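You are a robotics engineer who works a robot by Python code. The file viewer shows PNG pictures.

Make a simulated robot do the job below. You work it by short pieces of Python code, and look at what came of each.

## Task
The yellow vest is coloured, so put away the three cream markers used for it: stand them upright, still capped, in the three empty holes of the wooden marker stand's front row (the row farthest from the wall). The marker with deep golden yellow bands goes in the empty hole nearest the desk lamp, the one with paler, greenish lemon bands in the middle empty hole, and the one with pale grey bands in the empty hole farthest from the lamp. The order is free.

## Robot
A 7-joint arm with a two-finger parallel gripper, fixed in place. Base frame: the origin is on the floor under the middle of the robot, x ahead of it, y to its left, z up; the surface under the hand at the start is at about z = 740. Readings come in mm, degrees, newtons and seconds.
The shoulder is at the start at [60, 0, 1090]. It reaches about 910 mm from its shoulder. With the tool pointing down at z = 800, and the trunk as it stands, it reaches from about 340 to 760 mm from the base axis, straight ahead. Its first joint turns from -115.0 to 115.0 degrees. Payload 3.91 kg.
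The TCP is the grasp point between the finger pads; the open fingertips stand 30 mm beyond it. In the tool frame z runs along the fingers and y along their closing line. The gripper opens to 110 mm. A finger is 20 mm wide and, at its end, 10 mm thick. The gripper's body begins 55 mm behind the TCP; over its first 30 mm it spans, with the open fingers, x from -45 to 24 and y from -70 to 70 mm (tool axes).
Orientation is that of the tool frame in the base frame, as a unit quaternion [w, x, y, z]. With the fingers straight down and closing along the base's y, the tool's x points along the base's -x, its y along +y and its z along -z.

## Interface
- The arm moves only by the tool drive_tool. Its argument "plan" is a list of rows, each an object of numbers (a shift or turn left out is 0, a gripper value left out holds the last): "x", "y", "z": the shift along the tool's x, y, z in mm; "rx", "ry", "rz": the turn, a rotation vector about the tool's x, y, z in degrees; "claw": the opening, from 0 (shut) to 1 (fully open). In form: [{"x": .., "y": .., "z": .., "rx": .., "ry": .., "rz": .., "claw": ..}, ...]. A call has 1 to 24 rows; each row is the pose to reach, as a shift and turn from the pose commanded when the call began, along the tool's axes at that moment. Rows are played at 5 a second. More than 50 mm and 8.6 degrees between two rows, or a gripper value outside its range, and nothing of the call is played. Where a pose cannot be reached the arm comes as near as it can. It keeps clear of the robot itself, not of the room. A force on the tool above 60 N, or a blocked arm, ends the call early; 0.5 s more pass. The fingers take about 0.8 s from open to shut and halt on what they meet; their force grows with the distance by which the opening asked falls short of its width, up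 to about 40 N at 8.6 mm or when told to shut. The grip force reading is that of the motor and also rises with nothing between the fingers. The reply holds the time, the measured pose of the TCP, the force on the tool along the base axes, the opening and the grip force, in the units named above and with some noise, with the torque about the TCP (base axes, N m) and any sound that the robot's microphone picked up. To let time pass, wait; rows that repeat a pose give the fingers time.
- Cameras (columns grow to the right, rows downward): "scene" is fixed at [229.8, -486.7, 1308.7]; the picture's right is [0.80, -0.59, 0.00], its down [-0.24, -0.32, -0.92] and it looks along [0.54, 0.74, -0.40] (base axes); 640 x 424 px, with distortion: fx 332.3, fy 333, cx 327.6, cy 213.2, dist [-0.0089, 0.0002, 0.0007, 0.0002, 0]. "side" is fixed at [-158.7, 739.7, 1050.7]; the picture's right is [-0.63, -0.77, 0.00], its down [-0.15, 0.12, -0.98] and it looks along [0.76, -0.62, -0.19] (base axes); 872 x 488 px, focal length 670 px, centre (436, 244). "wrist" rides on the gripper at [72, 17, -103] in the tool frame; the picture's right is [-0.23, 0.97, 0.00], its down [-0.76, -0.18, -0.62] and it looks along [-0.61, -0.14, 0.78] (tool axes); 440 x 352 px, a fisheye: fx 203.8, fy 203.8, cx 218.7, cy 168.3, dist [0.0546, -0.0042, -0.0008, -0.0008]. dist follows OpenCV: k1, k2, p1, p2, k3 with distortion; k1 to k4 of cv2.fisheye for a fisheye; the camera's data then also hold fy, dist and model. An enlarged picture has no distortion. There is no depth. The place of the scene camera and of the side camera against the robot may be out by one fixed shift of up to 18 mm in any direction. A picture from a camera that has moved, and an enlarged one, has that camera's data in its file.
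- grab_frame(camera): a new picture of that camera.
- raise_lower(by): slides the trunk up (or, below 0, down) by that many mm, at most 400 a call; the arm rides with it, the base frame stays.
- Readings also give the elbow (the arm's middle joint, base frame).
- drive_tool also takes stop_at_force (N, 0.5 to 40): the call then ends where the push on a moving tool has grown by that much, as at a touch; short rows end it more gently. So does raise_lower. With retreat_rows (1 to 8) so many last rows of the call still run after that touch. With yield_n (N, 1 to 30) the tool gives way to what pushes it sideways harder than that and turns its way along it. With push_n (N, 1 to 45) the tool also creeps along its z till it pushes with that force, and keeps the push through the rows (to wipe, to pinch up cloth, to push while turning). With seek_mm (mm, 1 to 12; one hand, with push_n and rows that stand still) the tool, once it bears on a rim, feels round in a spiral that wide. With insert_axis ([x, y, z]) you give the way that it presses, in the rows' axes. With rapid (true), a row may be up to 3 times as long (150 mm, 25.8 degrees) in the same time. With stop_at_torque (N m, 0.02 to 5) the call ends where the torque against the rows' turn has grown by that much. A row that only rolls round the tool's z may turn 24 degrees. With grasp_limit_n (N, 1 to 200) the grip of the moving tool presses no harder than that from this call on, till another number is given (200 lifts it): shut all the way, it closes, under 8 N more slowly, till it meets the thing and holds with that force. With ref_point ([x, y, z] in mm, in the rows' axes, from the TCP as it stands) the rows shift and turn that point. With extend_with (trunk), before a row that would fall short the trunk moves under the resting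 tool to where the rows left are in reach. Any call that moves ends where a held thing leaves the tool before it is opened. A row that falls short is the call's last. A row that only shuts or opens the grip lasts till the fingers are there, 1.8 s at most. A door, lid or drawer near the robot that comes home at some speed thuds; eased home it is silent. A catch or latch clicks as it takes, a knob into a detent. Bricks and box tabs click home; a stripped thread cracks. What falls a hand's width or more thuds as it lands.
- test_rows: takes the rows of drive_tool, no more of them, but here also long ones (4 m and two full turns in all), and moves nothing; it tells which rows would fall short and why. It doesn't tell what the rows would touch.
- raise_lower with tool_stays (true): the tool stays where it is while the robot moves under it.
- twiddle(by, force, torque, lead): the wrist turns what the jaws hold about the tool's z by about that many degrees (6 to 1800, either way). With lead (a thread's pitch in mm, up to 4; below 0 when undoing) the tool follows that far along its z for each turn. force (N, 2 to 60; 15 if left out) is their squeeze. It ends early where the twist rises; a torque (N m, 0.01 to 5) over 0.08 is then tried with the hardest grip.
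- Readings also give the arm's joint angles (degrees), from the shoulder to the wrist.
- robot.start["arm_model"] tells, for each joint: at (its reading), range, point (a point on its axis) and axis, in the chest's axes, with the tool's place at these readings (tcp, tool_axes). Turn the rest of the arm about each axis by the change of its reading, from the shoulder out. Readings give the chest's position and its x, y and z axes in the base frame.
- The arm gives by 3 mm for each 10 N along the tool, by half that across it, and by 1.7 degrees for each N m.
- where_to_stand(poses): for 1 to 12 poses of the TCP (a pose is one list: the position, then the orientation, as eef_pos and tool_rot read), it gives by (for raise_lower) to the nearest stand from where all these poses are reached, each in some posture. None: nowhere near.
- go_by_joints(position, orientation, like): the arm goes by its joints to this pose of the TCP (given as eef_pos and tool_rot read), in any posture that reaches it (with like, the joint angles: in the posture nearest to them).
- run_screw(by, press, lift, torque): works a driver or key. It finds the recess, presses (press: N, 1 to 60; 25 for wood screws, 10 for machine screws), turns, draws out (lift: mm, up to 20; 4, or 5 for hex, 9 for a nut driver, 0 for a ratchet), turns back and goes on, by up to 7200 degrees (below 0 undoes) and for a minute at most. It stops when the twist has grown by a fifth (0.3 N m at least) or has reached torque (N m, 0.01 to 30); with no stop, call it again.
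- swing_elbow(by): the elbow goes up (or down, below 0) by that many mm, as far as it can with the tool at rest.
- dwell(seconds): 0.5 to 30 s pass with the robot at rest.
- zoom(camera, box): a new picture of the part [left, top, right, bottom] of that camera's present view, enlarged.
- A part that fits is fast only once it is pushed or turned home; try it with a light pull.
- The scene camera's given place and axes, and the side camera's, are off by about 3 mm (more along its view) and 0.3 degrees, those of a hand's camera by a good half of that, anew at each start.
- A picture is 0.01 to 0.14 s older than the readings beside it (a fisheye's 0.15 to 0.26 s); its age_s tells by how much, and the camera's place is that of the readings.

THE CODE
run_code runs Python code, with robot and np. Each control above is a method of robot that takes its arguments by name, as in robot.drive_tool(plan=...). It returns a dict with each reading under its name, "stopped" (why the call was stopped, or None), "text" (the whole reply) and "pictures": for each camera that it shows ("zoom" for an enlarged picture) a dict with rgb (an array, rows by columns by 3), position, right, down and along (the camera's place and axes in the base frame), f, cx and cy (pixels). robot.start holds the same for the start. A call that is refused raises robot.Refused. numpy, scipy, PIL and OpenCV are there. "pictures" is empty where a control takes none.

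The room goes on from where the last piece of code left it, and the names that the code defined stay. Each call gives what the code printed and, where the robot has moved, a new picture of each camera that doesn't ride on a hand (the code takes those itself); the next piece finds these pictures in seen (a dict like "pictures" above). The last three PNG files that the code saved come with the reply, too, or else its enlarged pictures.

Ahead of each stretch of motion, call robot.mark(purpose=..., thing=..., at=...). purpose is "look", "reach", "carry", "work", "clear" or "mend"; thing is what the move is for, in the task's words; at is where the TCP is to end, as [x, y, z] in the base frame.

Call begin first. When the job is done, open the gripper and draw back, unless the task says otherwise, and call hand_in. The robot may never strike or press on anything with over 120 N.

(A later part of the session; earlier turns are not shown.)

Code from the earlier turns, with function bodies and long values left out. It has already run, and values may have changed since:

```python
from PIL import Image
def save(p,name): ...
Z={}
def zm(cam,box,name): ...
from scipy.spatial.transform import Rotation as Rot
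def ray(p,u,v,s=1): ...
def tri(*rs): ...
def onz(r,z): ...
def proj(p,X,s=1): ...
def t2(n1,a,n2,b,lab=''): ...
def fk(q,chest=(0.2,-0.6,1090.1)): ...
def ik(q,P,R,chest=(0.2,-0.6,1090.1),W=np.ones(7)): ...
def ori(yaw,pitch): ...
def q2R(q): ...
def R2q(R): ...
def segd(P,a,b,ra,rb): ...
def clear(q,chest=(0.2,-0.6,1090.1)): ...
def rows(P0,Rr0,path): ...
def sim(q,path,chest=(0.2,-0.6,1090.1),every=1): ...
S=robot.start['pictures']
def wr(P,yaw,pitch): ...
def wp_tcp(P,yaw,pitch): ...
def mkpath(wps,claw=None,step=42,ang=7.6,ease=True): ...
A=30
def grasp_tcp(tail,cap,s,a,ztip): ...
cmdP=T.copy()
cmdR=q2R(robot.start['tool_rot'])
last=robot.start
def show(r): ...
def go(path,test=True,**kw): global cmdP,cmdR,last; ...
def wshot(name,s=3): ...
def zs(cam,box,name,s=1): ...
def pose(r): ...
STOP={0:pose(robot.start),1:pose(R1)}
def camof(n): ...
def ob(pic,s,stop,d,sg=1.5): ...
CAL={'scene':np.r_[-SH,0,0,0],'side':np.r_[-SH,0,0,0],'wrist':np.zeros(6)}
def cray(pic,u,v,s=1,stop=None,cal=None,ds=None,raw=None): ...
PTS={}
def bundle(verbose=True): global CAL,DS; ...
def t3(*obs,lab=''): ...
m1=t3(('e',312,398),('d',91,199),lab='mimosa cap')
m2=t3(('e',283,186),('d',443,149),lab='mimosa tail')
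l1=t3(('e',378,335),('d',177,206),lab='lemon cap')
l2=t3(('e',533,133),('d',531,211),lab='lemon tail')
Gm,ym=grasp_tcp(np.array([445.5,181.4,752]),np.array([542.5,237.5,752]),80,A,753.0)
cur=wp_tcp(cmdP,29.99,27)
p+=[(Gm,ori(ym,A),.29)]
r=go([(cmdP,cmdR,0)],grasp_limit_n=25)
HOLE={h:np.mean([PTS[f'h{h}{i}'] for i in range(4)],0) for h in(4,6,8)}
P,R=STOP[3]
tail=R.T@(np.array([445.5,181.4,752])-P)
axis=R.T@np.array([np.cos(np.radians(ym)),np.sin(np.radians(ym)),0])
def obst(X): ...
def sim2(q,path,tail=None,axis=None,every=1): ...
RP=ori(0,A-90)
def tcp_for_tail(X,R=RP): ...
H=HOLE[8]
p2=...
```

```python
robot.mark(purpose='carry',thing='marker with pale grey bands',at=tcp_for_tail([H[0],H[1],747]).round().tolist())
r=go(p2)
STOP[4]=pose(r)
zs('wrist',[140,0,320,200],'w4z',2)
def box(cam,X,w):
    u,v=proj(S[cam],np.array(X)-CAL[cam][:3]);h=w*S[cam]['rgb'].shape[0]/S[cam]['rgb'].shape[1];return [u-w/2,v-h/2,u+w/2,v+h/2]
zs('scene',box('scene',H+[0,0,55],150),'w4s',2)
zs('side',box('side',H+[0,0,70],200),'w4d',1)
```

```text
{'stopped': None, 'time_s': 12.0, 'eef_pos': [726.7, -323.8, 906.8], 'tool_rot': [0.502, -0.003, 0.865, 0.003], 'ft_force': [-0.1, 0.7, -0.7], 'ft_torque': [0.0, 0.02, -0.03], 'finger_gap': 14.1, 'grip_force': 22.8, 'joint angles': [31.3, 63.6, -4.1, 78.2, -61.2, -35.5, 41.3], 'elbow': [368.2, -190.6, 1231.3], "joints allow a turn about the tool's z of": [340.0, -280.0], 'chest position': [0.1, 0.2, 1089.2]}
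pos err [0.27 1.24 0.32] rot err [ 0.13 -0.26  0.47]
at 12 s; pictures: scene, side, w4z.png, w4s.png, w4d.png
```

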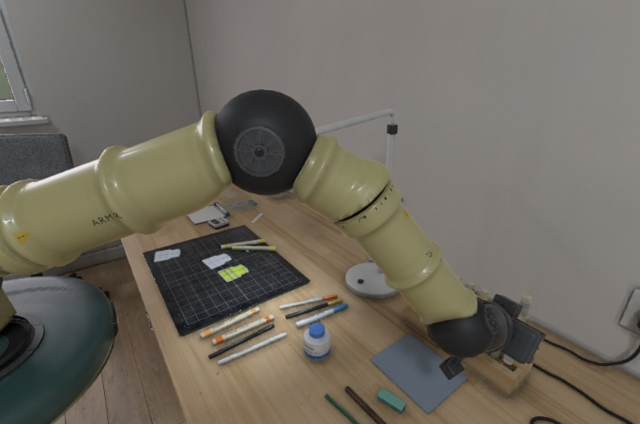

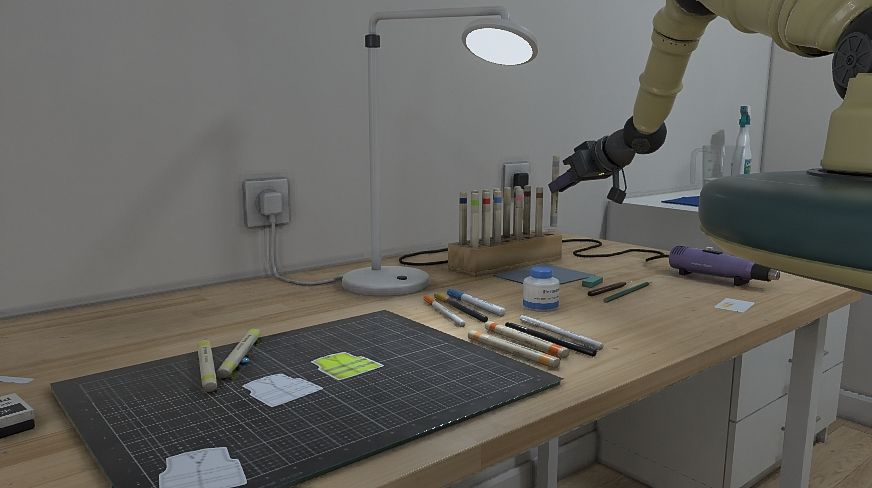

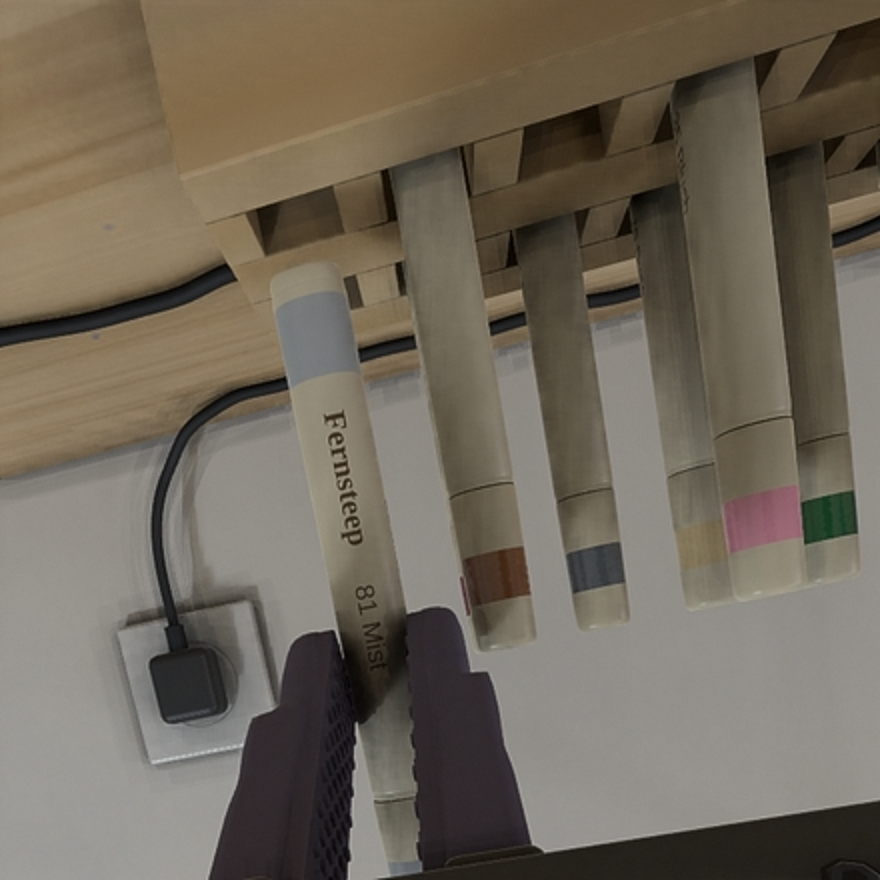

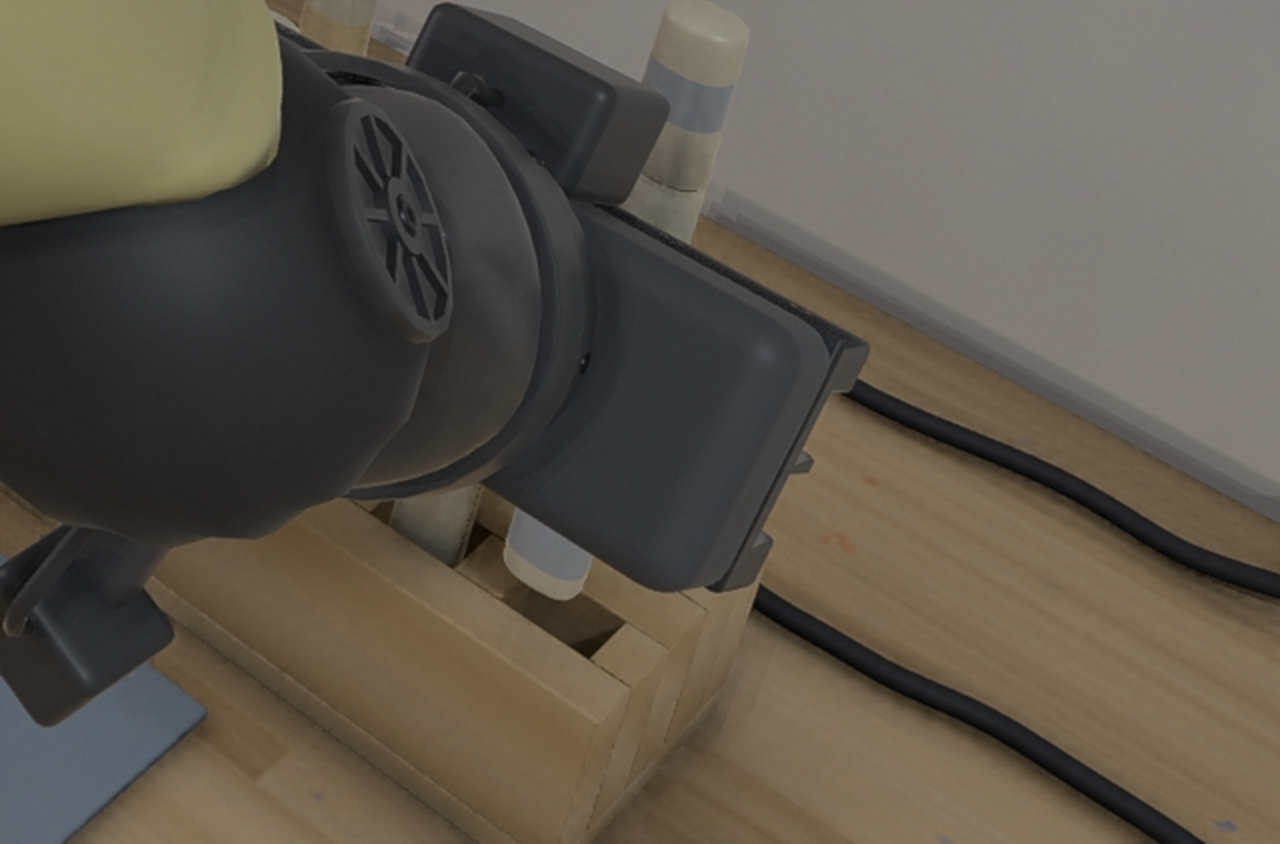

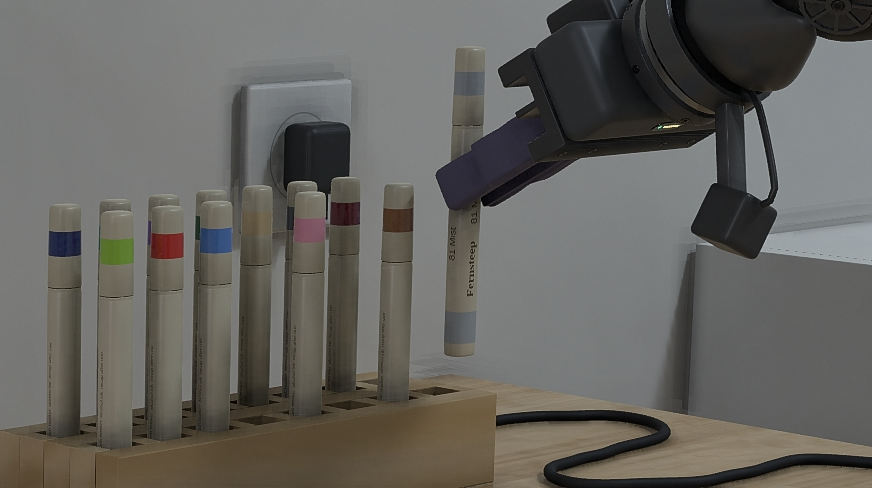

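```python
for i,uv in zip((0,1,2,3),[(253,210),(332,186),(345,233),(266,257)]): print(i,onz(cray('w4z',*uv,2,4),791.8),PTS[f'h8{i}'])
for i,uv in zip((0,1,2),[(599,104),(676,81),(657,144)]): print('h6',onz(cray('w4z',*uv,2,4),791.8))
bt=t3(('w4s',545,572,2),('w4d',459,353),lab='tail')
tp=t3(('w4s',708,17,2),('w4d',470,48),lab='top')
bw=t3(('w4z',306,281,2,4),('w4d',459,351),lab='tail w+d')
d=tp-bt;print(np.linalg.norm(d),np.degrees(d[:2]/d[2]))
P,R=STOP[4];print('predicted',P+R@tail,P+R@(tail+146*axis))
from PIL import ImageDraw
def cproj(pic,X,s=1,stop=None):
    p=Z[pic];c=camof(pic);k=CAL[c]
    if c=='wrist':
        P,R=STOP[stop];o=p['position']+R@k[:3];Rc=Rot.from_rotvec(R@k[3:],degrees=True)
    else: o=p['position']+k[:3];Rc=Rot.from_rotvec(k[3:],degrees=True)
    return proj(p,p['position']+Rc.inv().apply(np.asarray(X)-o),s)
def overlay(pic,s,stop,polys,name):
    h,w=Z[pic]['rgb'].shape[:2];im=Image.fromarray(Z[pic]['rgb']).resize((w*s,h*s),Image.BICUBIC);d=ImageDraw.Draw(im)
    for pl,col in polys: d.line([tuple(cproj(pic,X,s,stop)) for X in pl],fill=col,width=1)
    im.save(name)
def mk_polys(P,R,tail,axis):
    y=R[:,1];a=R@axis;n=np.cross(y,a);out=[]
    t=np.linspace(0,2*np.pi,40)
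    for s_ in(1,108,145):
        c=P+R@tail+a*s_
        out.append(([c+y*7.6*np.sign(np.cos(u))*abs(np.cos(u))**.6+n*6.2*np.sign(np.sin(u))*abs(np.sin(u))**.6 for u in t],'red'))
    return out
hp=[([PTS[f'h{h}{i}'] for i in(0,1,2,3,0)],'lime') for h in(4,6,8)]
overlay('w4z',2,4,hp+mk_polys(P,R,tail,axis),'o1.png');overlay('w4s',2,4,hp+mk_polys(P,R,tail,axis),'o2.png');overlay('w4d',2,4,hp+mk_polys(P,R,tail,axis),'o3.png')
```

```text
0 [ 757.34 -333.28  791.8 ] [ 758.94 -334.64  791.44]
1 [ 757.43 -315.77  791.8 ] [ 758.25 -315.28  791.99]
2 [ 773.59 -315.64  791.8 ] [ 773.88 -315.49  792.24]
3 [ 773.78 -335.13  791.8 ] [ 774.73 -334.75  791.61]
h6 [ 757.49 -260.57  791.8 ]
h6 [ 757.68 -245.67  791.8 ]
h6 [ 774.84 -244.43  791.8 ]
tail [ 752.31 -323.89  812.15] [0.22 0.22]
top [ 751.65 -323.53  957.44] [0.11 0.11]
tail w+d [ 752.   -324.17  812.28] [1.16 1.16]
145.28635348032873 [-0.26  0.14]
predicted [ 753.15 -323.38  812.25] [ 752.46 -324.21  958.25]
at 12 s; pictures: o1.png, o2.png, o3.png
```

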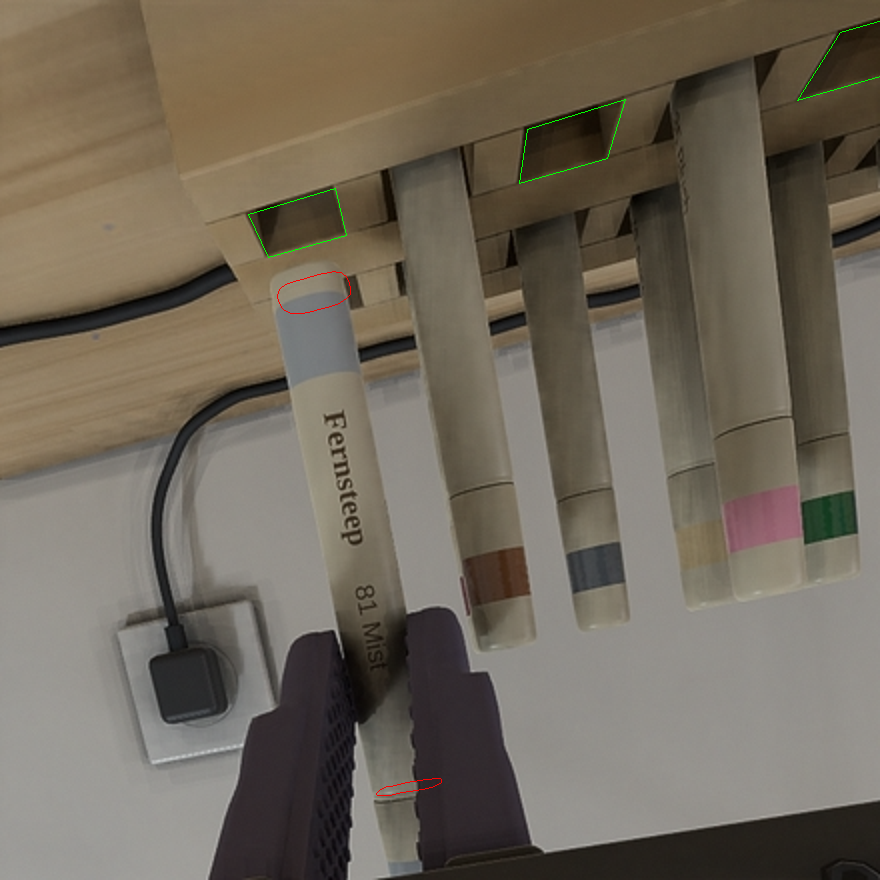

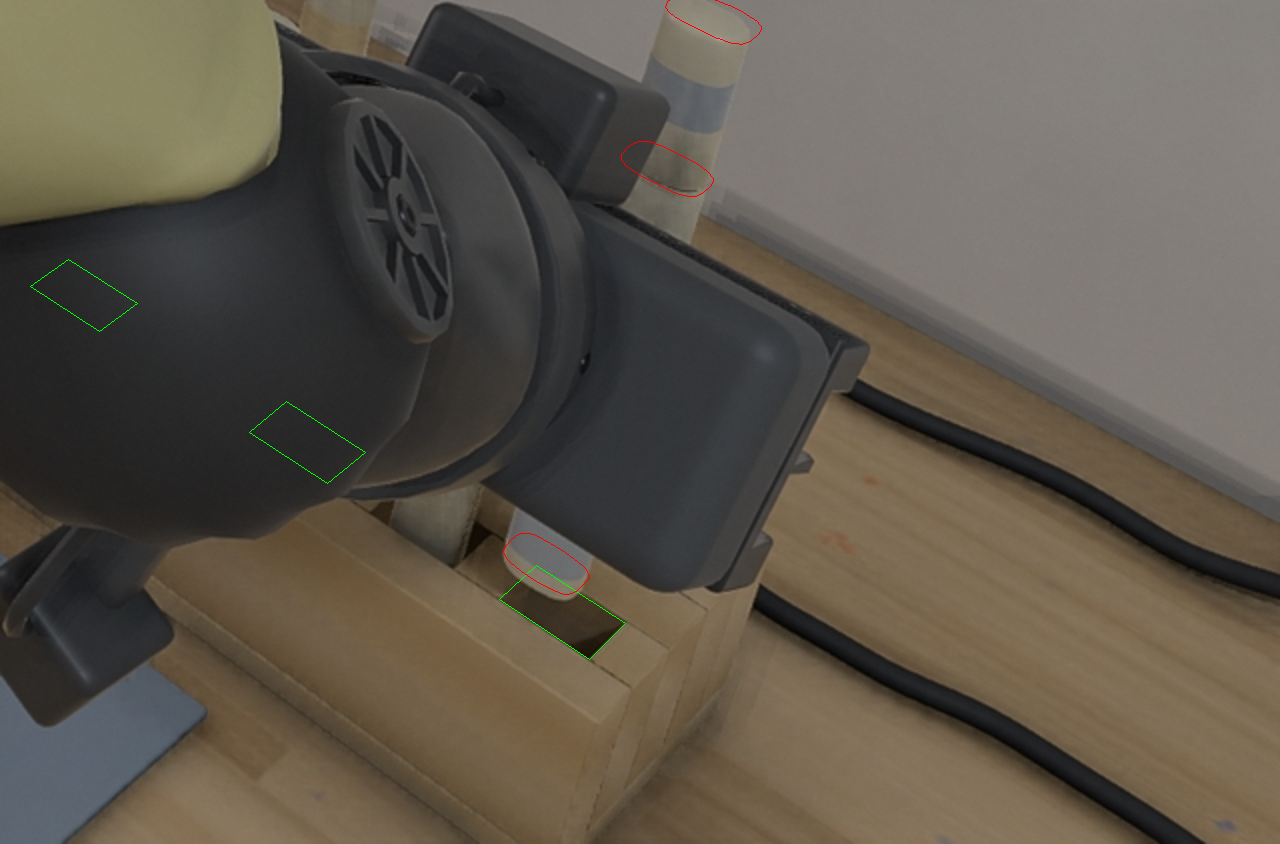

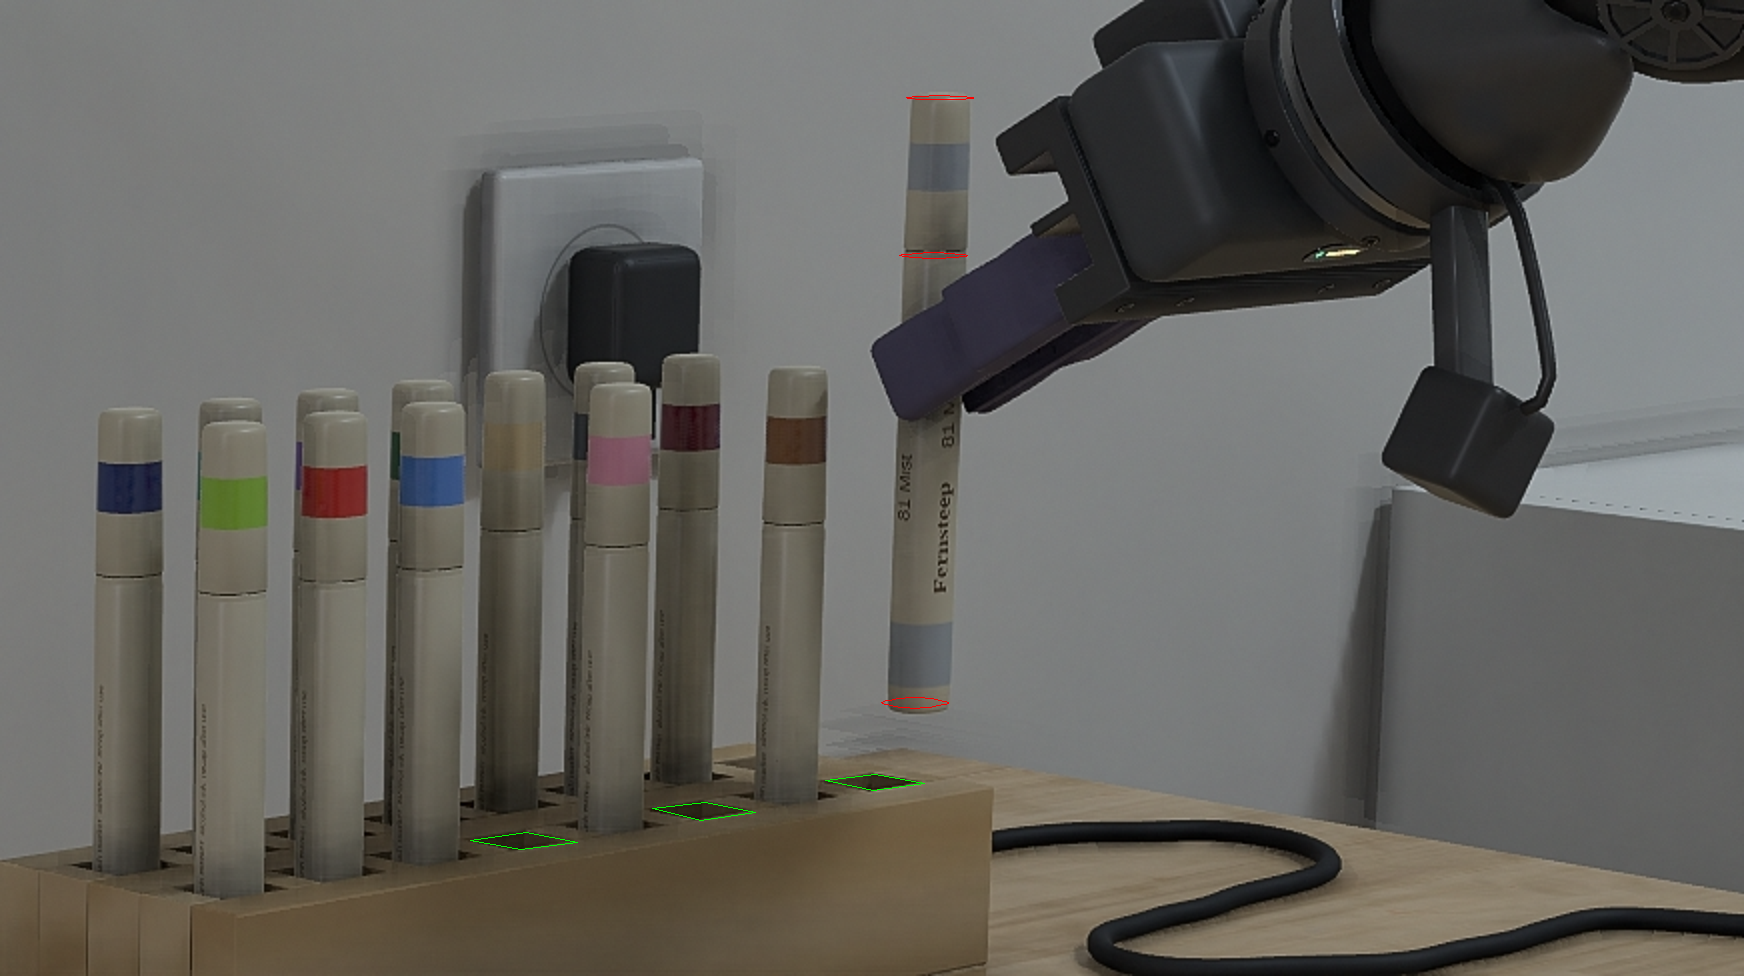

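```python
def insert(dx,dy,ztail,R=None,zb=745.5):
    b=cmdP.copy();R=cmdR if R is None else R;h=ztail-791.8
    pts=[(.5*dx,.5*dy,-.12*h),(.9*dx,.9*dy,-.35*h),(dx,dy,-.65*h),(dx,dy,-h-5),(dx,dy,-h-20),(dx,dy,-h-35),(dx,dy,zb-ztail+5),(dx,dy,zb-ztail)]
    return go([(b+p,R,None) for p in pts],stop_at_force=4)
r=insert(13.9,-0.9,811.5)
STOP[5]=pose(r);print('tail',STOP[5][0]+STOP[5][1]@tail)
zs('wrist',[140,20,320,220],'w5z',2)
zs('side',box('side',H+[0,0,50],200),'w5d',1)
```

```text
{'stopped': "stopped in row 8: the force on the tool changed by as much as was asked; the commanded pose now lies on the row's line, as far along as the tool got", 'time_s': 15.8, 'eef_pos': [741.7, -325.9, 842.4], 'tool_rot': [0.502, -0.003, 0.865, 0.002], 'ft_force': [0.3, 0.3, 0.4], 'ft_torque': [-0.02, -0.04, -0.01], 'finger_gap': 14.1, 'grip_force': 23.5, 'joint angles': [31.1, 72.7, -3.8, 70.2, -58.7, -35.6, 39.1], 'elbow': [385.8, -198.9, 1168.3], "joints allow a turn about the tool's z of": [340.0, -270.0], 'chest position': [0.1, 0.2, 1089.1], 'stopped in row 8': "the force on the tool changed by as much as was asked; the commanded pose now lies on the row's line, as far along as the tool got"}
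time_s: 15.8
eef_pos: [741.7, -325.9, 842.4]
tool_rot: [0.502, -0.003, 0.865, 0.002]
ft_force: [0.3, 0.3, 0.4]
ft_torque: [-0.02, -0.04, -0.01]
finger_gap: 14.1
grip_force: 23.5
joint angles: [31.1, 72.7, -3.8, 70.2, -58.7, -35.6, 39.1]
elbow: [385.8, -198.9, 1168.3]
joints allow a turn about the tool's z of: [340.0, -270.0]
trunk travel left (down, up): [-675.0, 315.0]
chest position: [0.1, 0.2, 1089.1]
chest axes: [[1.0, 0.0001, -0.0001], [-0.0001, 1.0, 0.0], [0.0001, 0.0, 1.0]]
stopped in row 8: the force on the tool changed by as much as was asked; the commanded pose now lies on the row's line, as far along as the tool got
tail [ 768.15 -325.67  747.85]
at 16 s; pictures: scene, side, w5z.png, w5d.png
```

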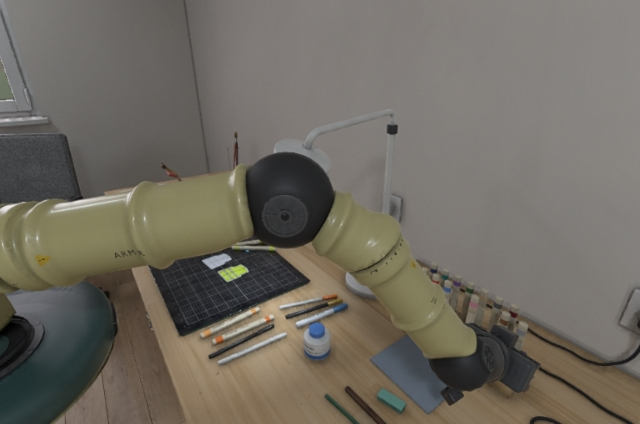

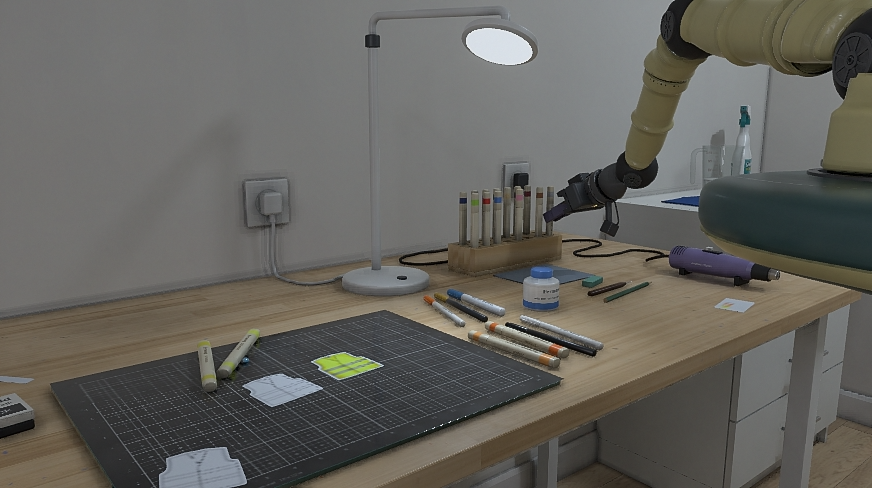

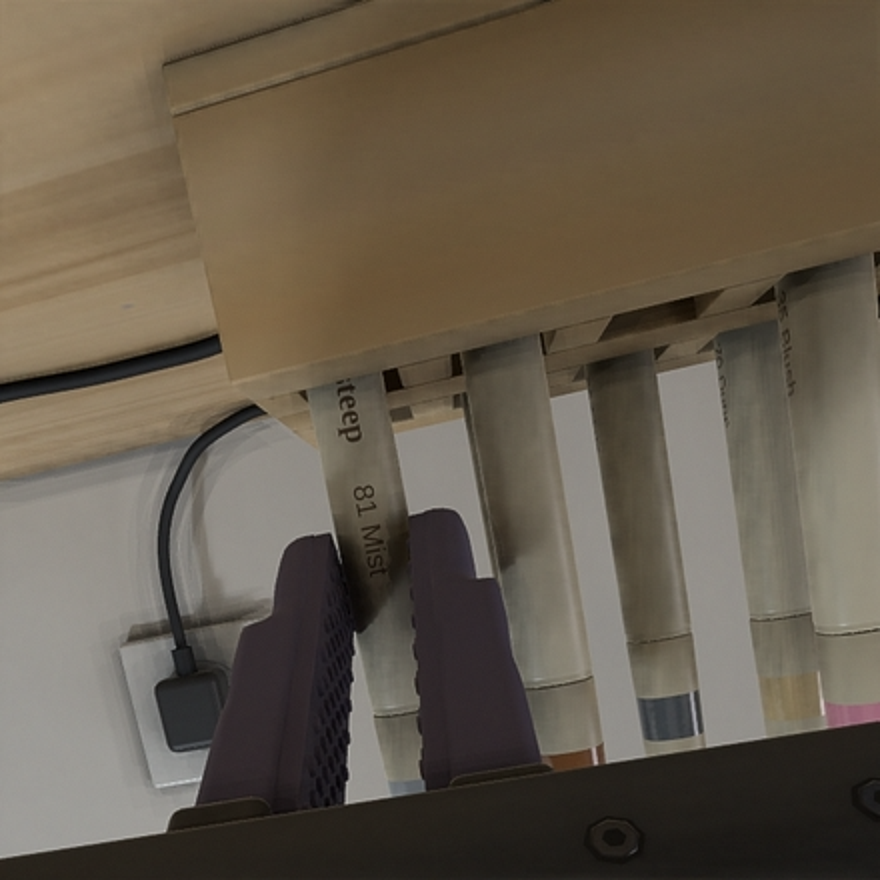

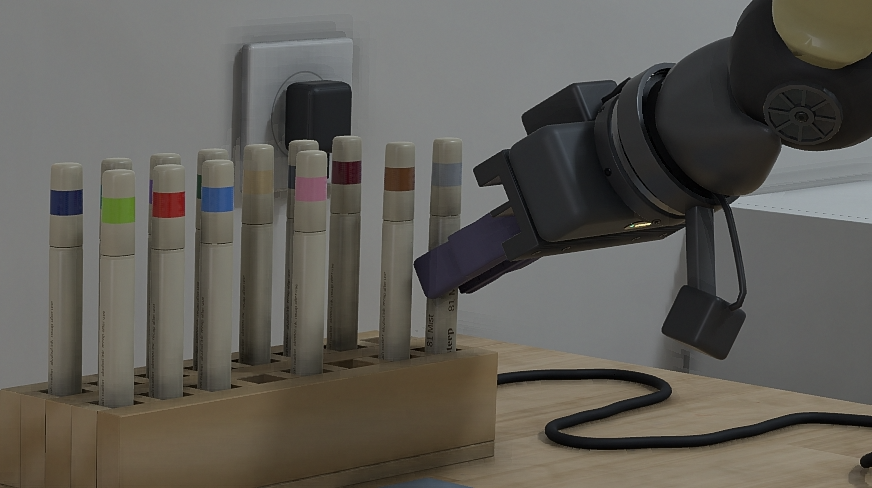

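```python
# commanded pose after the force stop: last commanded line, at the height reached
cmdP=p2[-1][0]+[13.9,-0.9,0];cmdP[2]=842.2;cmdR=RP.copy()
Gl,yl=grasp_tcp(l2,l1,72,A,753.0);Gy,yy=grasp_tcp(m2,m1,80,A,753.0);print(Gl,yl,Gy,yy)
def leave(P):
    return [(P+[-7,0,3],RP,None),(P+[-25,0,12],RP,None)]
def reach_path(P,G,yaw):
    s=P+[-25,0,12]
    return mkpath([wp_tcp(s,0,-60),wp_tcp(s+[-60,5,28],3,-55),[415,-170,1065,22,-36],[388,20,1090,50,-14],[405,240,1075,yaw-52,8],[455,410,1040,yaw-18,22],wp_tcp(G+[-5,-3,62],yaw,A-1)],step=46,ang=8.2)
p3=leave(cmdP)+reach_path(cmdP,Gl,yl)
q=sim2(np.array(last['joint angles']),p3)
q=sim2(q,[(Gl+[0,0,30],ori(yl,A),None),(Gl,ori(yl,A),None)])
```

```text
[592.34 435.91 778.98] 141.97107866204175 [566.63 482.72 778.98] 161.7980159787202
0 [ 733. -326.  845.] [ 31.  72.  -4.  73. -57. -36.  37.] e0.00 lamp 157 obst 23 cam 52 tail [ 759. -326.  830.]
1 [ 715. -326.  854.] [ 32.  69.  -4.  78. -56. -38.  35.] e0.00 lamp 162 obst 29 cam 61 tail [ 741. -326.  839.]
2 [ 694. -326.  865.] [ 33.  65.  -5.  83. -58. -39.  35.] e0.00 lamp 172 obst 46 cam 76 tail [ 719. -326.  850.]
3 [ 653. -320.  883.] [ 34.  60.  -6.  91. -63. -40.  35.] e0.00 lamp 190 obst 83 cam 102 tail [ 678. -319.  866.]
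4 [ 619. -293.  891.] [ 33.  55.  -7.  99. -68. -40.  35.] e0.00 lamp 194 obst 115 cam 120 tail [ 642. -291.  872.]
5 [ 595. -257.  896.] [ 31.  51.  -7. 107. -69. -39.  33.] e0.00 lamp 186 obst 118 cam 131 tail [ 616. -253.  875.]
6 [ 574. -218.  898.] [ 28.  47.  -8. 113. -69. -38.  30.] e0.00 lamp 173 obst 120 cam 141 tail [ 594. -213.  877.]
7 [ 554. -178.  900.] [ 25.  45.  -7. 119. -68. -36.  28.] e0.00 lamp 157 obst 120 cam 149 tail [ 573. -172.  877.]
8 [ 534. -138.  900.] [ 21.  42.  -7. 124. -67. -33.  26.] e0.00 lamp 136 obst 101 cam 156 tail [ 551. -132.  876.]
9 [512. -99. 898.] [ 17.  40.  -7. 128. -68. -30.  24.] e0.00 lamp 114 obst 76 cam 163 tail [527. -92. 873.]
10 [489. -61. 897.] [ 13.  38.  -6. 132. -68. -26.  23.] e0.00 lamp 95 obst 68 cam 170 tail [501. -54. 871.]
11 [465. -23. 896.] [  8.  36.  -4. 135. -69. -22.  23.] e0.00 lamp 78 obst 74 cam 178 tail [475. -16. 869.]
12 [442.  14. 895.] [  4.  34.  -2. 137. -71. -16.  25.] e0.00 lamp 67 obst 99 cam 185 tail [450.  21. 866.]
13 [424.  49. 892.] [  1.  34.   3. 138. -76.  -9.  30.] e0.00 lamp 61 obst 106 cam 191 tail [429.  55. 863.]
14 [411.  81. 888.] [ 12.  37.  25. 137. -80.   7.  32.] e0.00 lamp 59 obst 102 cam 194 tail [414.  86. 859.]
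15 [401. 110. 885.] [ 12.  40.  33. 136. -73.  16.  24.] e0.00 lamp 65 obst 98 cam 196 tail [403. 113. 855.]
16 [396. 136. 881.] [  9.  42.  38. 133. -68.  24.  18.] e0.00 lamp 67 obst 94 cam 198 tail [397. 138. 851.]
17 [395. 161. 878.] [  5.  45.  40. 129. -65.  31.  12.] e0.00 lamp 68 obst 91 cam 200 tail [395. 161. 848.]
18 [398. 186. 875.] [  1.  48.  42. 125. -64.  38.   7.] e0.00 lamp 70 obst 88 cam 201 tail [398. 184. 845.]
19 [405. 211. 872.] [ -3.  51.  43. 120. -63.  44.   1.] e0.00 lamp 73 obst 85 cam 202 tail [405. 207. 842.]
20 [416. 237. 869.] [ -7.  53.  43. 114. -63.  50.  -5.] e0.00 lamp 76 obst 82 cam 202 tail [417. 232. 839.]
21 [433. 265. 864.] [-11.  57.  43. 107. -63.  56. -12.] e0.00 lamp 78 obst 78 cam 199 tail [435. 258. 835.]
22 [455. 294. 858.] [-16.  60.  43.  99. -65.  61. -19.] e0.00 lamp 76 obst 73 cam 196 tail [458. 286. 830.]
23 [480. 325. 853.] [-20.  64.  42.  91. -67.  65. -28.] e0.00 lamp 76 obst 68 cam 192 tail [485. 316. 825.]
24 [508. 358. 849.] [-24.  68.  41.  80. -69.  69. -37.] e0.00 lamp 85 obst 64 cam 190 tail [515. 348. 821.]
25 [540. 389. 845.] [-28.  72.  41.  69. -71.  72. -48.] e0.00 lamp 102 obst 61 cam 187 tail [549. 380. 818.]
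26 [573. 419. 842.] [-32.  77.  40.  55. -73.  73. -59.] e0.00 lamp 127 obst 59 cam 185 tail [583. 410. 816.]
27 [587. 433. 841.] [-34.  80.  40.  47. -74.  74. -65.] e0.00 lamp 142 obst 58 cam 184 tail [599. 424. 815.]
0 [592. 436. 809.] [-36.  84.  39.  42. -75.  73. -66.] e0.00 lamp 154 obst 26 cam 152 tail [604. 427. 783.]
1 [592. 436. 779.] [-37.  88.  38.  38. -75.  72. -67.] e0.00 lamp 163 obst -4 cam 122 tail [604. 427. 753.]
at 16 s; pictures: none, as the robot has not moved
```

```python
def reach_path(P,G,yaw):
    s=P+[-25,0,12]
    return mkpath([wp_tcp(s,0,-60),wp_tcp(s+[-65,4,28],-3,-53),[420,-190,1070,-8,-27],[385,0,1095,22,-6],[400,230,1080,yaw-56,9],[455,410,1040,yaw-18,22],wp_tcp(G+[-5,-3,62],yaw,A-1)],step=47,ang=8.3)
p3=leave(cmdP)+reach_path(cmdP,Gl,yl)
q=sim2(np.array(last['joint angles']),p3)
q=sim2(q,[(Gl+[0,0,30],ori(yl,A),None),(Gl,ori(yl,A),None)])
```

```text
0 [ 733. -326.  845.] [ 31.  72.  -4.  73. -57. -36.  37.] e0.00 lamp 157 obst 23 cam 52 tail [ 759. -326.  830.]
1 [ 715. -326.  854.] [ 32.  69.  -4.  78. -56. -38.  35.] e0.00 lamp 162 obst 29 cam 61 tail [ 741. -326.  839.]
2 [ 693. -327.  866.] [ 32.  65.  -5.  84. -55. -38.  34.] e0.00 lamp 169 obst 47 cam 77 tail [ 718. -327.  850.]
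3 [ 651. -322.  882.] [ 32.  59.  -7.  94. -55. -36.  33.] e0.00 lamp 181 obst 87 cam 104 tail [ 675. -323.  864.]
4 [ 610. -303.  887.] [ 30.  53.  -8. 103. -56. -32.  34.] e0.00 lamp 180 obst 109 cam 125 tail [ 632. -305.  866.]
5 [ 575. -274.  888.] [ 28.  48.  -9. 110. -56. -27.  35.] e0.00 lamp 172 obst 108 cam 140 tail [ 594. -276.  865.]
6 [ 543. -242.  888.] [ 25.  45.  -9. 117. -55. -22.  37.] e0.00 lamp 160 obst 106 cam 153 tail [ 559. -244.  863.]
7 [ 514. -206.  887.] [ 22.  42.  -8. 122. -54. -17.  38.] e0.00 lamp 146 obst 104 cam 164 tail [ 528. -208.  861.]
8 [ 490. -168.  887.] [ 19.  39.  -7. 127. -54. -13.  39.] e0.00 lamp 132 obst 103 cam 173 tail [ 501. -169.  860.]
9 [ 468. -128.  888.] [ 16.  37.  -4. 131. -55. -10.  39.] e0.00 lamp 115 obst 97 cam 181 tail [ 477. -128.  860.]
10 [447. -87. 890.] [ 14.  35.  -1. 134. -57.  -6.  39.] e0.00 lamp 95 obst 86 cam 189 tail [454. -87. 860.]
11 [427. -48. 891.] [ 13.  34.   4. 137. -59.  -2.  39.] e0.00 lamp 80 obst 93 cam 196 tail [433. -47. 861.]
12 [412. -11. 891.] [ 12.  33.  10. 138. -60.   3.  38.] e0.00 lamp 69 obst 105 cam 202 tail [415. -10. 862.]
13 [400.  23. 891.] [ 11.  34.  17. 139. -60.   8.  37.] e0.00 lamp 62 obst 104 cam 205 tail [403.  24. 861.]
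14 [393.  52. 889.] [ 10.  35.  22. 138. -59.  13.  34.] e0.00 lamp 60 obst 102 cam 207 tail [394.  53. 859.]
15 [388.  77. 888.] [  8.  36.  26. 137. -59.  18.  30.] e0.00 lamp 64 obst 101 cam 209 tail [388.  77. 858.]
16 [385.  99. 887.] [  7.  38.  30. 135. -59.  22.  26.] e0.00 lamp 70 obst 100 cam 209 tail [385.  99. 857.]
17 [385. 120. 885.] [  5.  40.  33. 133. -58.  26.  21.] e0.00 lamp 74 obst 98 cam 209 tail [384. 119. 855.]
18 [386. 140. 883.] [  3.  42.  35. 131. -59.  30.  16.] e0.00 lamp 75 obst 96 cam 209 tail [385. 138. 853.]
19 [389. 160. 881.] [  1.  44.  37. 128. -59.  34.  11.] e0.00 lamp 78 obst 94 cam 209 tail [388. 157. 851.]
20 [393. 181. 879.] [ -2.  46.  39. 125. -59.  38.   6.] e0.00 lamp 81 obst 92 cam 209 tail [392. 177. 849.]
21 [400. 205. 877.] [ -5.  48.  40. 121. -59.  43.   1.] e0.00 lamp 85 obst 90 cam 208 tail [400. 200. 847.]
22 [412. 231. 873.] [ -9.  51.  41. 115. -60.  49.  -5.] e0.00 lamp 87 obst 86 cam 206 tail [412. 225. 843.]
23 [429. 260. 867.] [-13.  55.  41. 109. -61.  54. -12.] e0.00 lamp 88 obst 81 cam 203 tail [431. 252. 838.]
24 [452. 290. 860.] [-17.  58.  40. 100. -63.  59. -19.] e0.00 lamp 87 obst 74 cam 198 tail [455. 282. 831.]
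25 [478. 323. 854.] [-21.  62.  40.  91. -65.  63. -28.] e0.00 lamp 84 obst 68 cam 193 tail [483. 314. 825.]
26 [507. 356. 849.] [-25.  67.  39.  81. -67.  67. -37.] e0.00 lamp 90 obst 64 cam 190 tail [514. 347. 821.]
27 [539. 388. 845.] [-29.  71.  39.  69. -69.  70. -48.] e0.00 lamp 105 obst 61 cam 187 tail [548. 379. 818.]
28 [572. 419. 842.] [-33.  76.  38.  55. -71.  72. -60.] e0.00 lamp 130 obst 59 cam 185 tail [583. 410. 816.]
29 [587. 433. 841.] [-35.  79.  38.  47. -72.  73. -66.] e0.00 lamp 144 obst 58 cam 184 tail [599. 424. 815.]
0 [592. 436. 809.] [-37.  84.  37.  42. -73.  73. -67.] e0.00 lamp 156 obst 26 cam 152 tail [604. 427. 783.]
1 [592. 436. 779.] [-38.  88.  37.  38. -74.  71. -67.] e0.00 lamp 165 obst -4 cam 122 tail [604. 427. 753.]
at 16 s; pictures: none, as the robot has not moved
```

```python
def clear_path(P):
    s=P+[-25,0,12]
    return [(P,RP,.186)]+leave(P)+mkpath([wp_tcp(s,0,-60),wp_tcp(s+[-65,4,28],-3,-53),wp_tcp(s+[-130,38,34],-6,-41)],step=40,ang=7.5,ease=False)
def reach_path(P,G,yaw,c):
    s=P+[-25,0,12]
    return mkpath([wp_tcp(s+[-130,38,34],-6,-41),[415,-150,1075,-2,-24],[385,0,1095,24,-7],[400,230,1080,yaw-56,9],[455,410,1040,yaw-18,22],wp_tcp(G+[-5,-3,62],yaw,A-1)],step=48.5,ang=8.45,claw=(.186,c))
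pc=clear_path(cmdP);p3=reach_path(cmdP,Gl,yl,.24);print(len(pc),len(p3))
q=sim2(np.array(last['joint angles']),pc+p3,every=3)
assert len(p3)<=24
robot.mark(purpose='clear',thing='marker with pale grey bands',at=pc[-1][0].round().tolist())
r=go(pc)
if r and not r['stopped']:
    robot.mark(purpose='reach',thing='marker with greenish lemon bands',at=Gl.round().tolist())
    r=go(p3)
    STOP[6]=pose(r)
    zs('wrist',[140,60,310,230],'w6z',2)
    zs('scene',box('scene',H+[0,90,70],170),'w6s',2)
```

```text
7 24
0 [ 740. -326.  842.] [ 31.  73.  -4.  71. -58. -35.  39.] e0.00 lamp 155 obst 23 cam 49 tail [ 766. -326.  827.]
3 [ 683. -326.  871.] [ 32.  63.  -6.  86. -55. -38.  33.] e0.00 lamp 172 obst 56 cam 84 tail [ 708. -327.  854.]
6 [ 585. -288.  888.] [ 29.  50.  -8. 107. -58. -28.  36.] e0.00 lamp 178 obst 109 cam 137 tail [ 605. -290.  866.]
9 [ 519. -187.  888.] [ 20.  42.  -8. 123. -55. -19.  36.] e0.00 lamp 137 obst 104 cam 163 tail [ 533. -188.  861.]
12 [447. -66. 890.] [ 11.  35.  -1. 135. -57.  -7.  38.] e0.00 lamp 84 obst 80 cam 189 tail [454. -65. 861.]
15 [399.  38. 890.] [ 10.  34.  18. 138. -61.  10.  34.] e0.00 lamp 61 obst 103 cam 205 tail [401.  39. 860.]
18 [386. 112. 886.] [  6.  39.  31. 134. -59.  24.  22.] e0.00 lamp 73 obst 99 cam 209 tail [385. 111. 856.]
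21 [392. 176. 879.] [ -1.  45.  38. 126. -59.  37.   7.] e0.00 lamp 80 obst 93 cam 208 tail [391. 173. 850.]
24 [426. 255. 868.] [-12.  54.  41. 110. -61.  53. -11.] e0.00 lamp 88 obst 82 cam 203 tail [428. 248. 839.]
27 [504. 353. 849.] [-24.  66.  39.  82. -67.  67. -37.] e0.00 lamp 90 obst 64 cam 190 tail [511. 344. 821.]
30 [587. 433. 841.] [-35.  79.  38.  47. -72.  73. -66.] e0.00 lamp 144 obst 58 cam 184 tail [599. 424. 815.]
{'stopped': None, 'time_s': 17.9, 'eef_pos': [586.0, -287.2, 888.2], 'tool_rot': [0.351, 0.046, 0.935, -0.019], 'ft_force': [-0.6, -0.2, -0.6], 'ft_torque': [0.0, 0.01, -0.01], 'finger_gap': 20.4, 'grip_force': 0.1, 'joint angles': [29.5, 49.7, -7.7, 107.0, -57.9, -27.4, 36.1], 'elbow': [336.3, -161.0, 1311.2], "joints allow a turn about the tool's z of": [320.0, -280.0], 'chest position': [0.5, 0.0, 1089.1]}
pos err [0.67 0.74 0.  ] rot err [-0.2  -0.14  0.3 ]
{'stopped': None, 'time_s': 23.2, 'eef_pos': [588.0, 434.5, 841.1], 'tool_rot': [0.083, 0.916, -0.313, 0.235], 'ft_force': [0.8, 0.3, -0.5], 'ft_torque': [0.0, -0.01, -0.01], 'finger_gap': 26.6, 'grip_force': 0.1, 'joint angles': [-35.6, 79.0, 36.7, 46.7, -70.3, 73.1, -66.5], 'elbow': [362.0, 243.1, 1133.7], "joints allow a turn about the tool's z of": [250.0, -100.0], 'chest position': [0.6, 0.9, 1088.4]}
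pos err [0.66 1.59 0.12] rot err [-0.15  0.27  0.22]
at 23 s; pictures: scene, side, w6z.png, w6s.png
```

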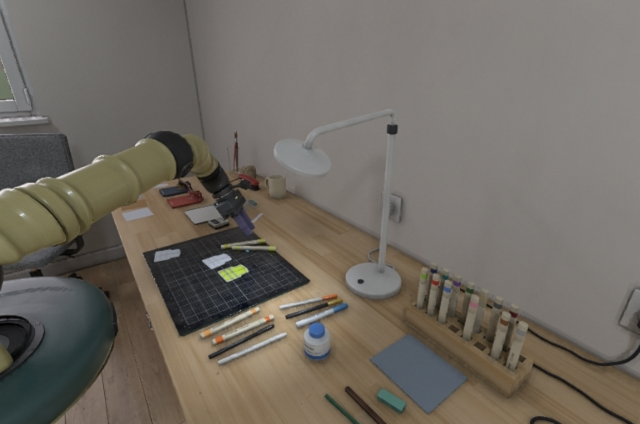

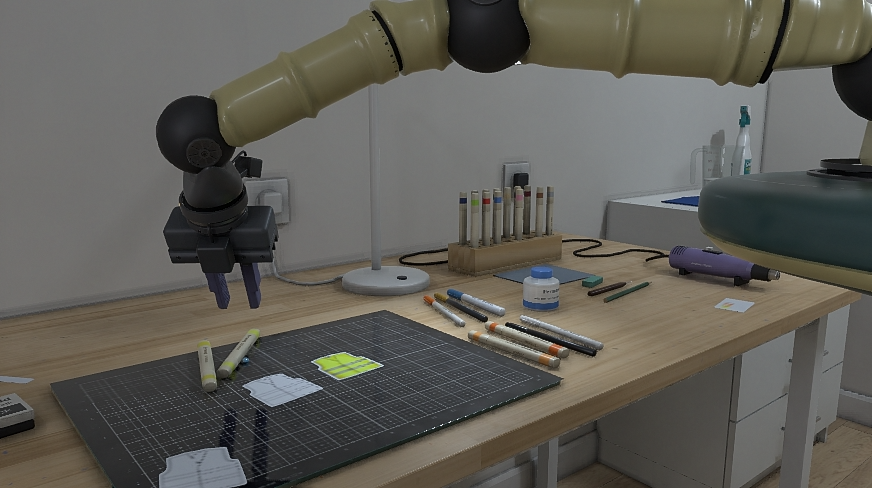

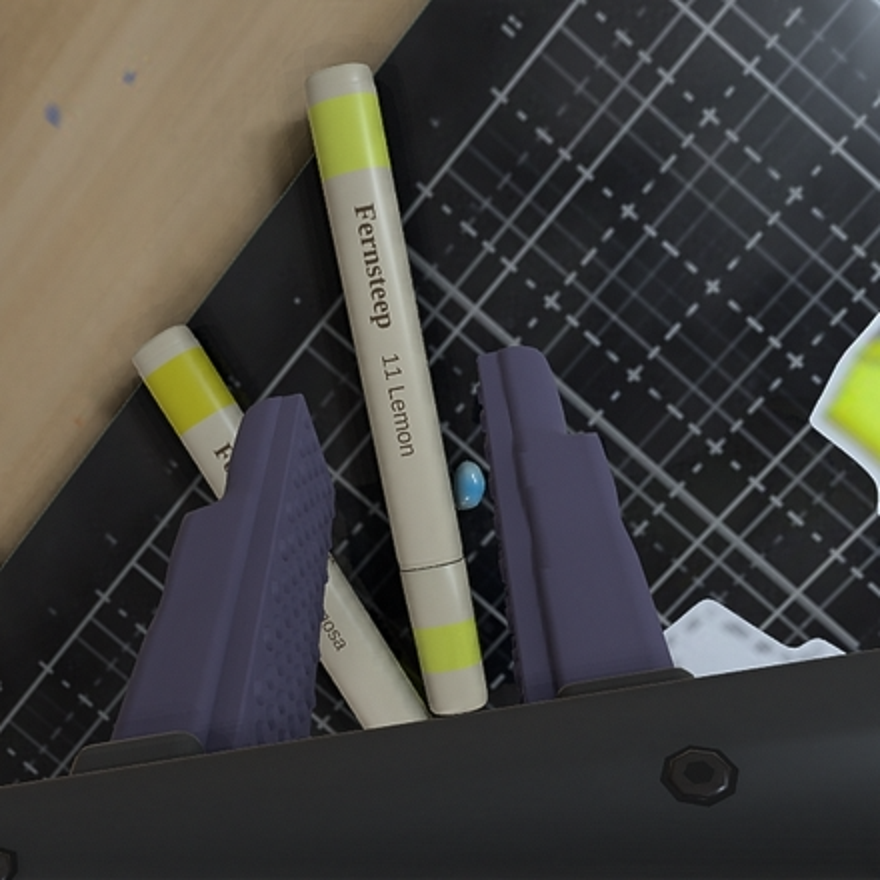

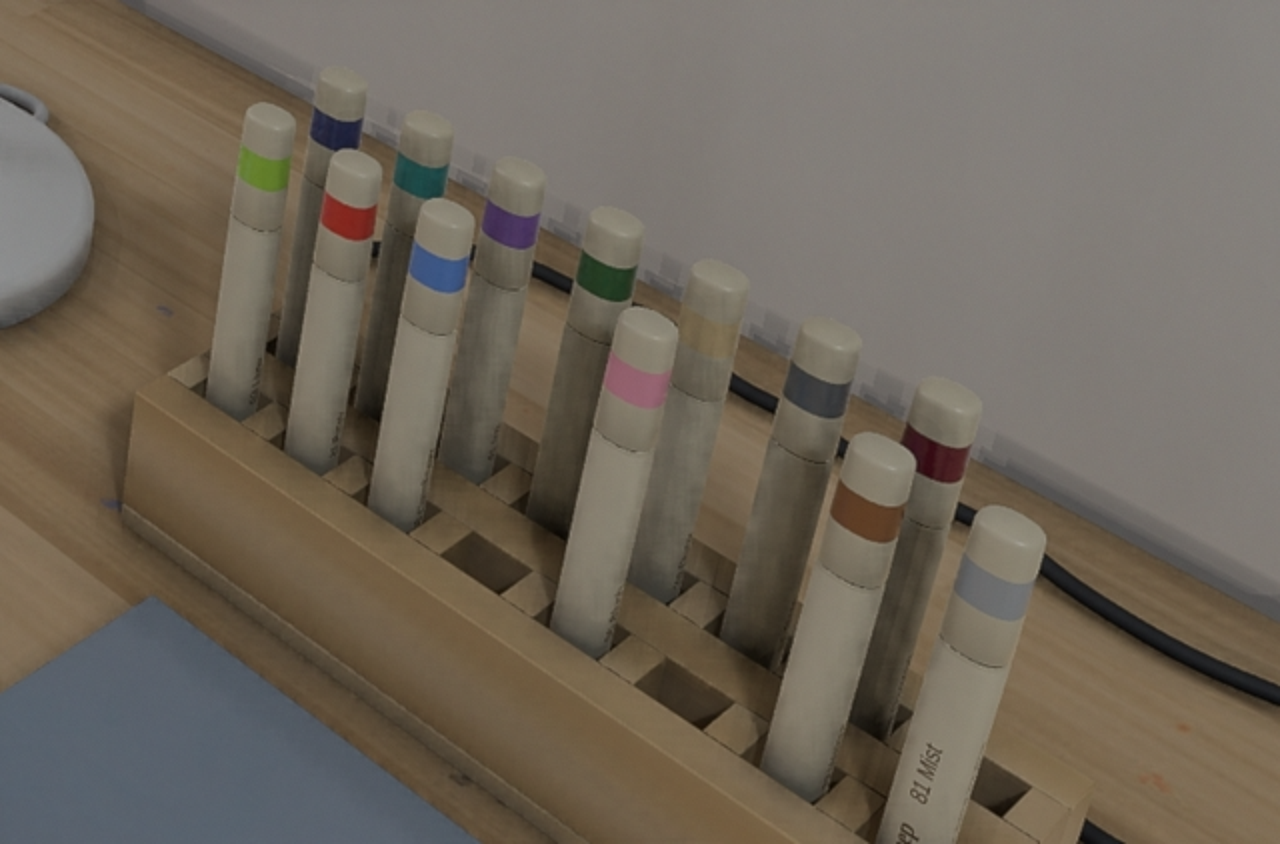

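```python
f=lambda u,v,z=752:onz(cray('w6z',u,v,2,6),z)
ta=(f(305,82)+f(372,72))/2;se=(f(400,570)+f(466,560))/2;ce=(f(430,705)+f(486,697))/2
print(ta,se,ce,l2,l1,'tail end',f(338,66,752))
print('bead',f(469,461,748.5),f(469,510,748.5),t3(('w6z',470,486,2,6),('e',485,271),('d',299,230)))
print('mimosa',(f(133,360)+f(188,327))/2,(f(366,727)+f(424,708))/2,m2,m1)
print(t3(('w6z',338,68,2,6),('d',531,211),('e',533,133)))
```

```text
[662.92 381.84 752.  ] [575.62 450.72 752.  ] [548.84 472.24 752.  ] [660.87 382.31 752.12] [545.28 472.71 752.03] tail end [664.43 380.16 752.  ]
 [580.79 431.38 747.52] [0.59 0.41 0.73]
bead [585.4  426.65 748.5 ] [577.68 435.44 748.5 ] [580.79 431.38 747.52]
mimosa [658.88 453.43 752.  ] [557.55 486.03 752.  ] [656.87 453.05 752.65] [518.49 498.55 752.35]
 [662.27 381.52 752.27] [1.93 1.86 0.45]
[662.27 381.52 752.27]
at 23 s; pictures: none, as the robot has not moved
```

```python
LT=np.array([662.3,382.1,752.]);Gl,yl=grasp_tcp(LT,np.array([548.6,472.0,752]),72,A,752.8);print(Gl,yl)
Rg=ori(yl,A)
r=go([(Gl+[-3,-2,48],ori(yl,A-.6),None),(Gl+[-.3,-.4,26],Rg,None),(Gl+[0,-.4,8],Rg,None),(Gl+[0,-.4,0],Rg,None)])
STOP[7]=pose(r)
zs('wrist',[140,20,320,220],'w7z',2)
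zs('side',box('side',Gl+[0,0,-15],130),'w7d',1)
```

```text
[594.06 436.06 778.78] 141.66738098255482
{'stopped': None, 'time_s': 24.4, 'eef_pos': [592.9, 437.5, 780.3], 'tool_rot': [0.085, 0.913, -0.317, 0.243], 'ft_force': [-0.2, 0.3, 0.5], 'ft_torque': [0.01, 0.02, -0.02], 'finger_gap': 26.6, 'grip_force': 0.0, 'joint angles': [-38.3, 87.1, 34.3, 37.7, -70.7, 70.7, -67.8], 'elbow': [355.7, 259.7, 1080.2], "joints allow a turn about the tool's z of": [240.0, -100.0], 'chest position': [0.6, 0.9, 1088.4]}
pos err [-1.16  1.84  1.52] rot err [0.05 0.17 0.02]
at 24 s; pictures: scene, side, w7z.png, w7d.png
```

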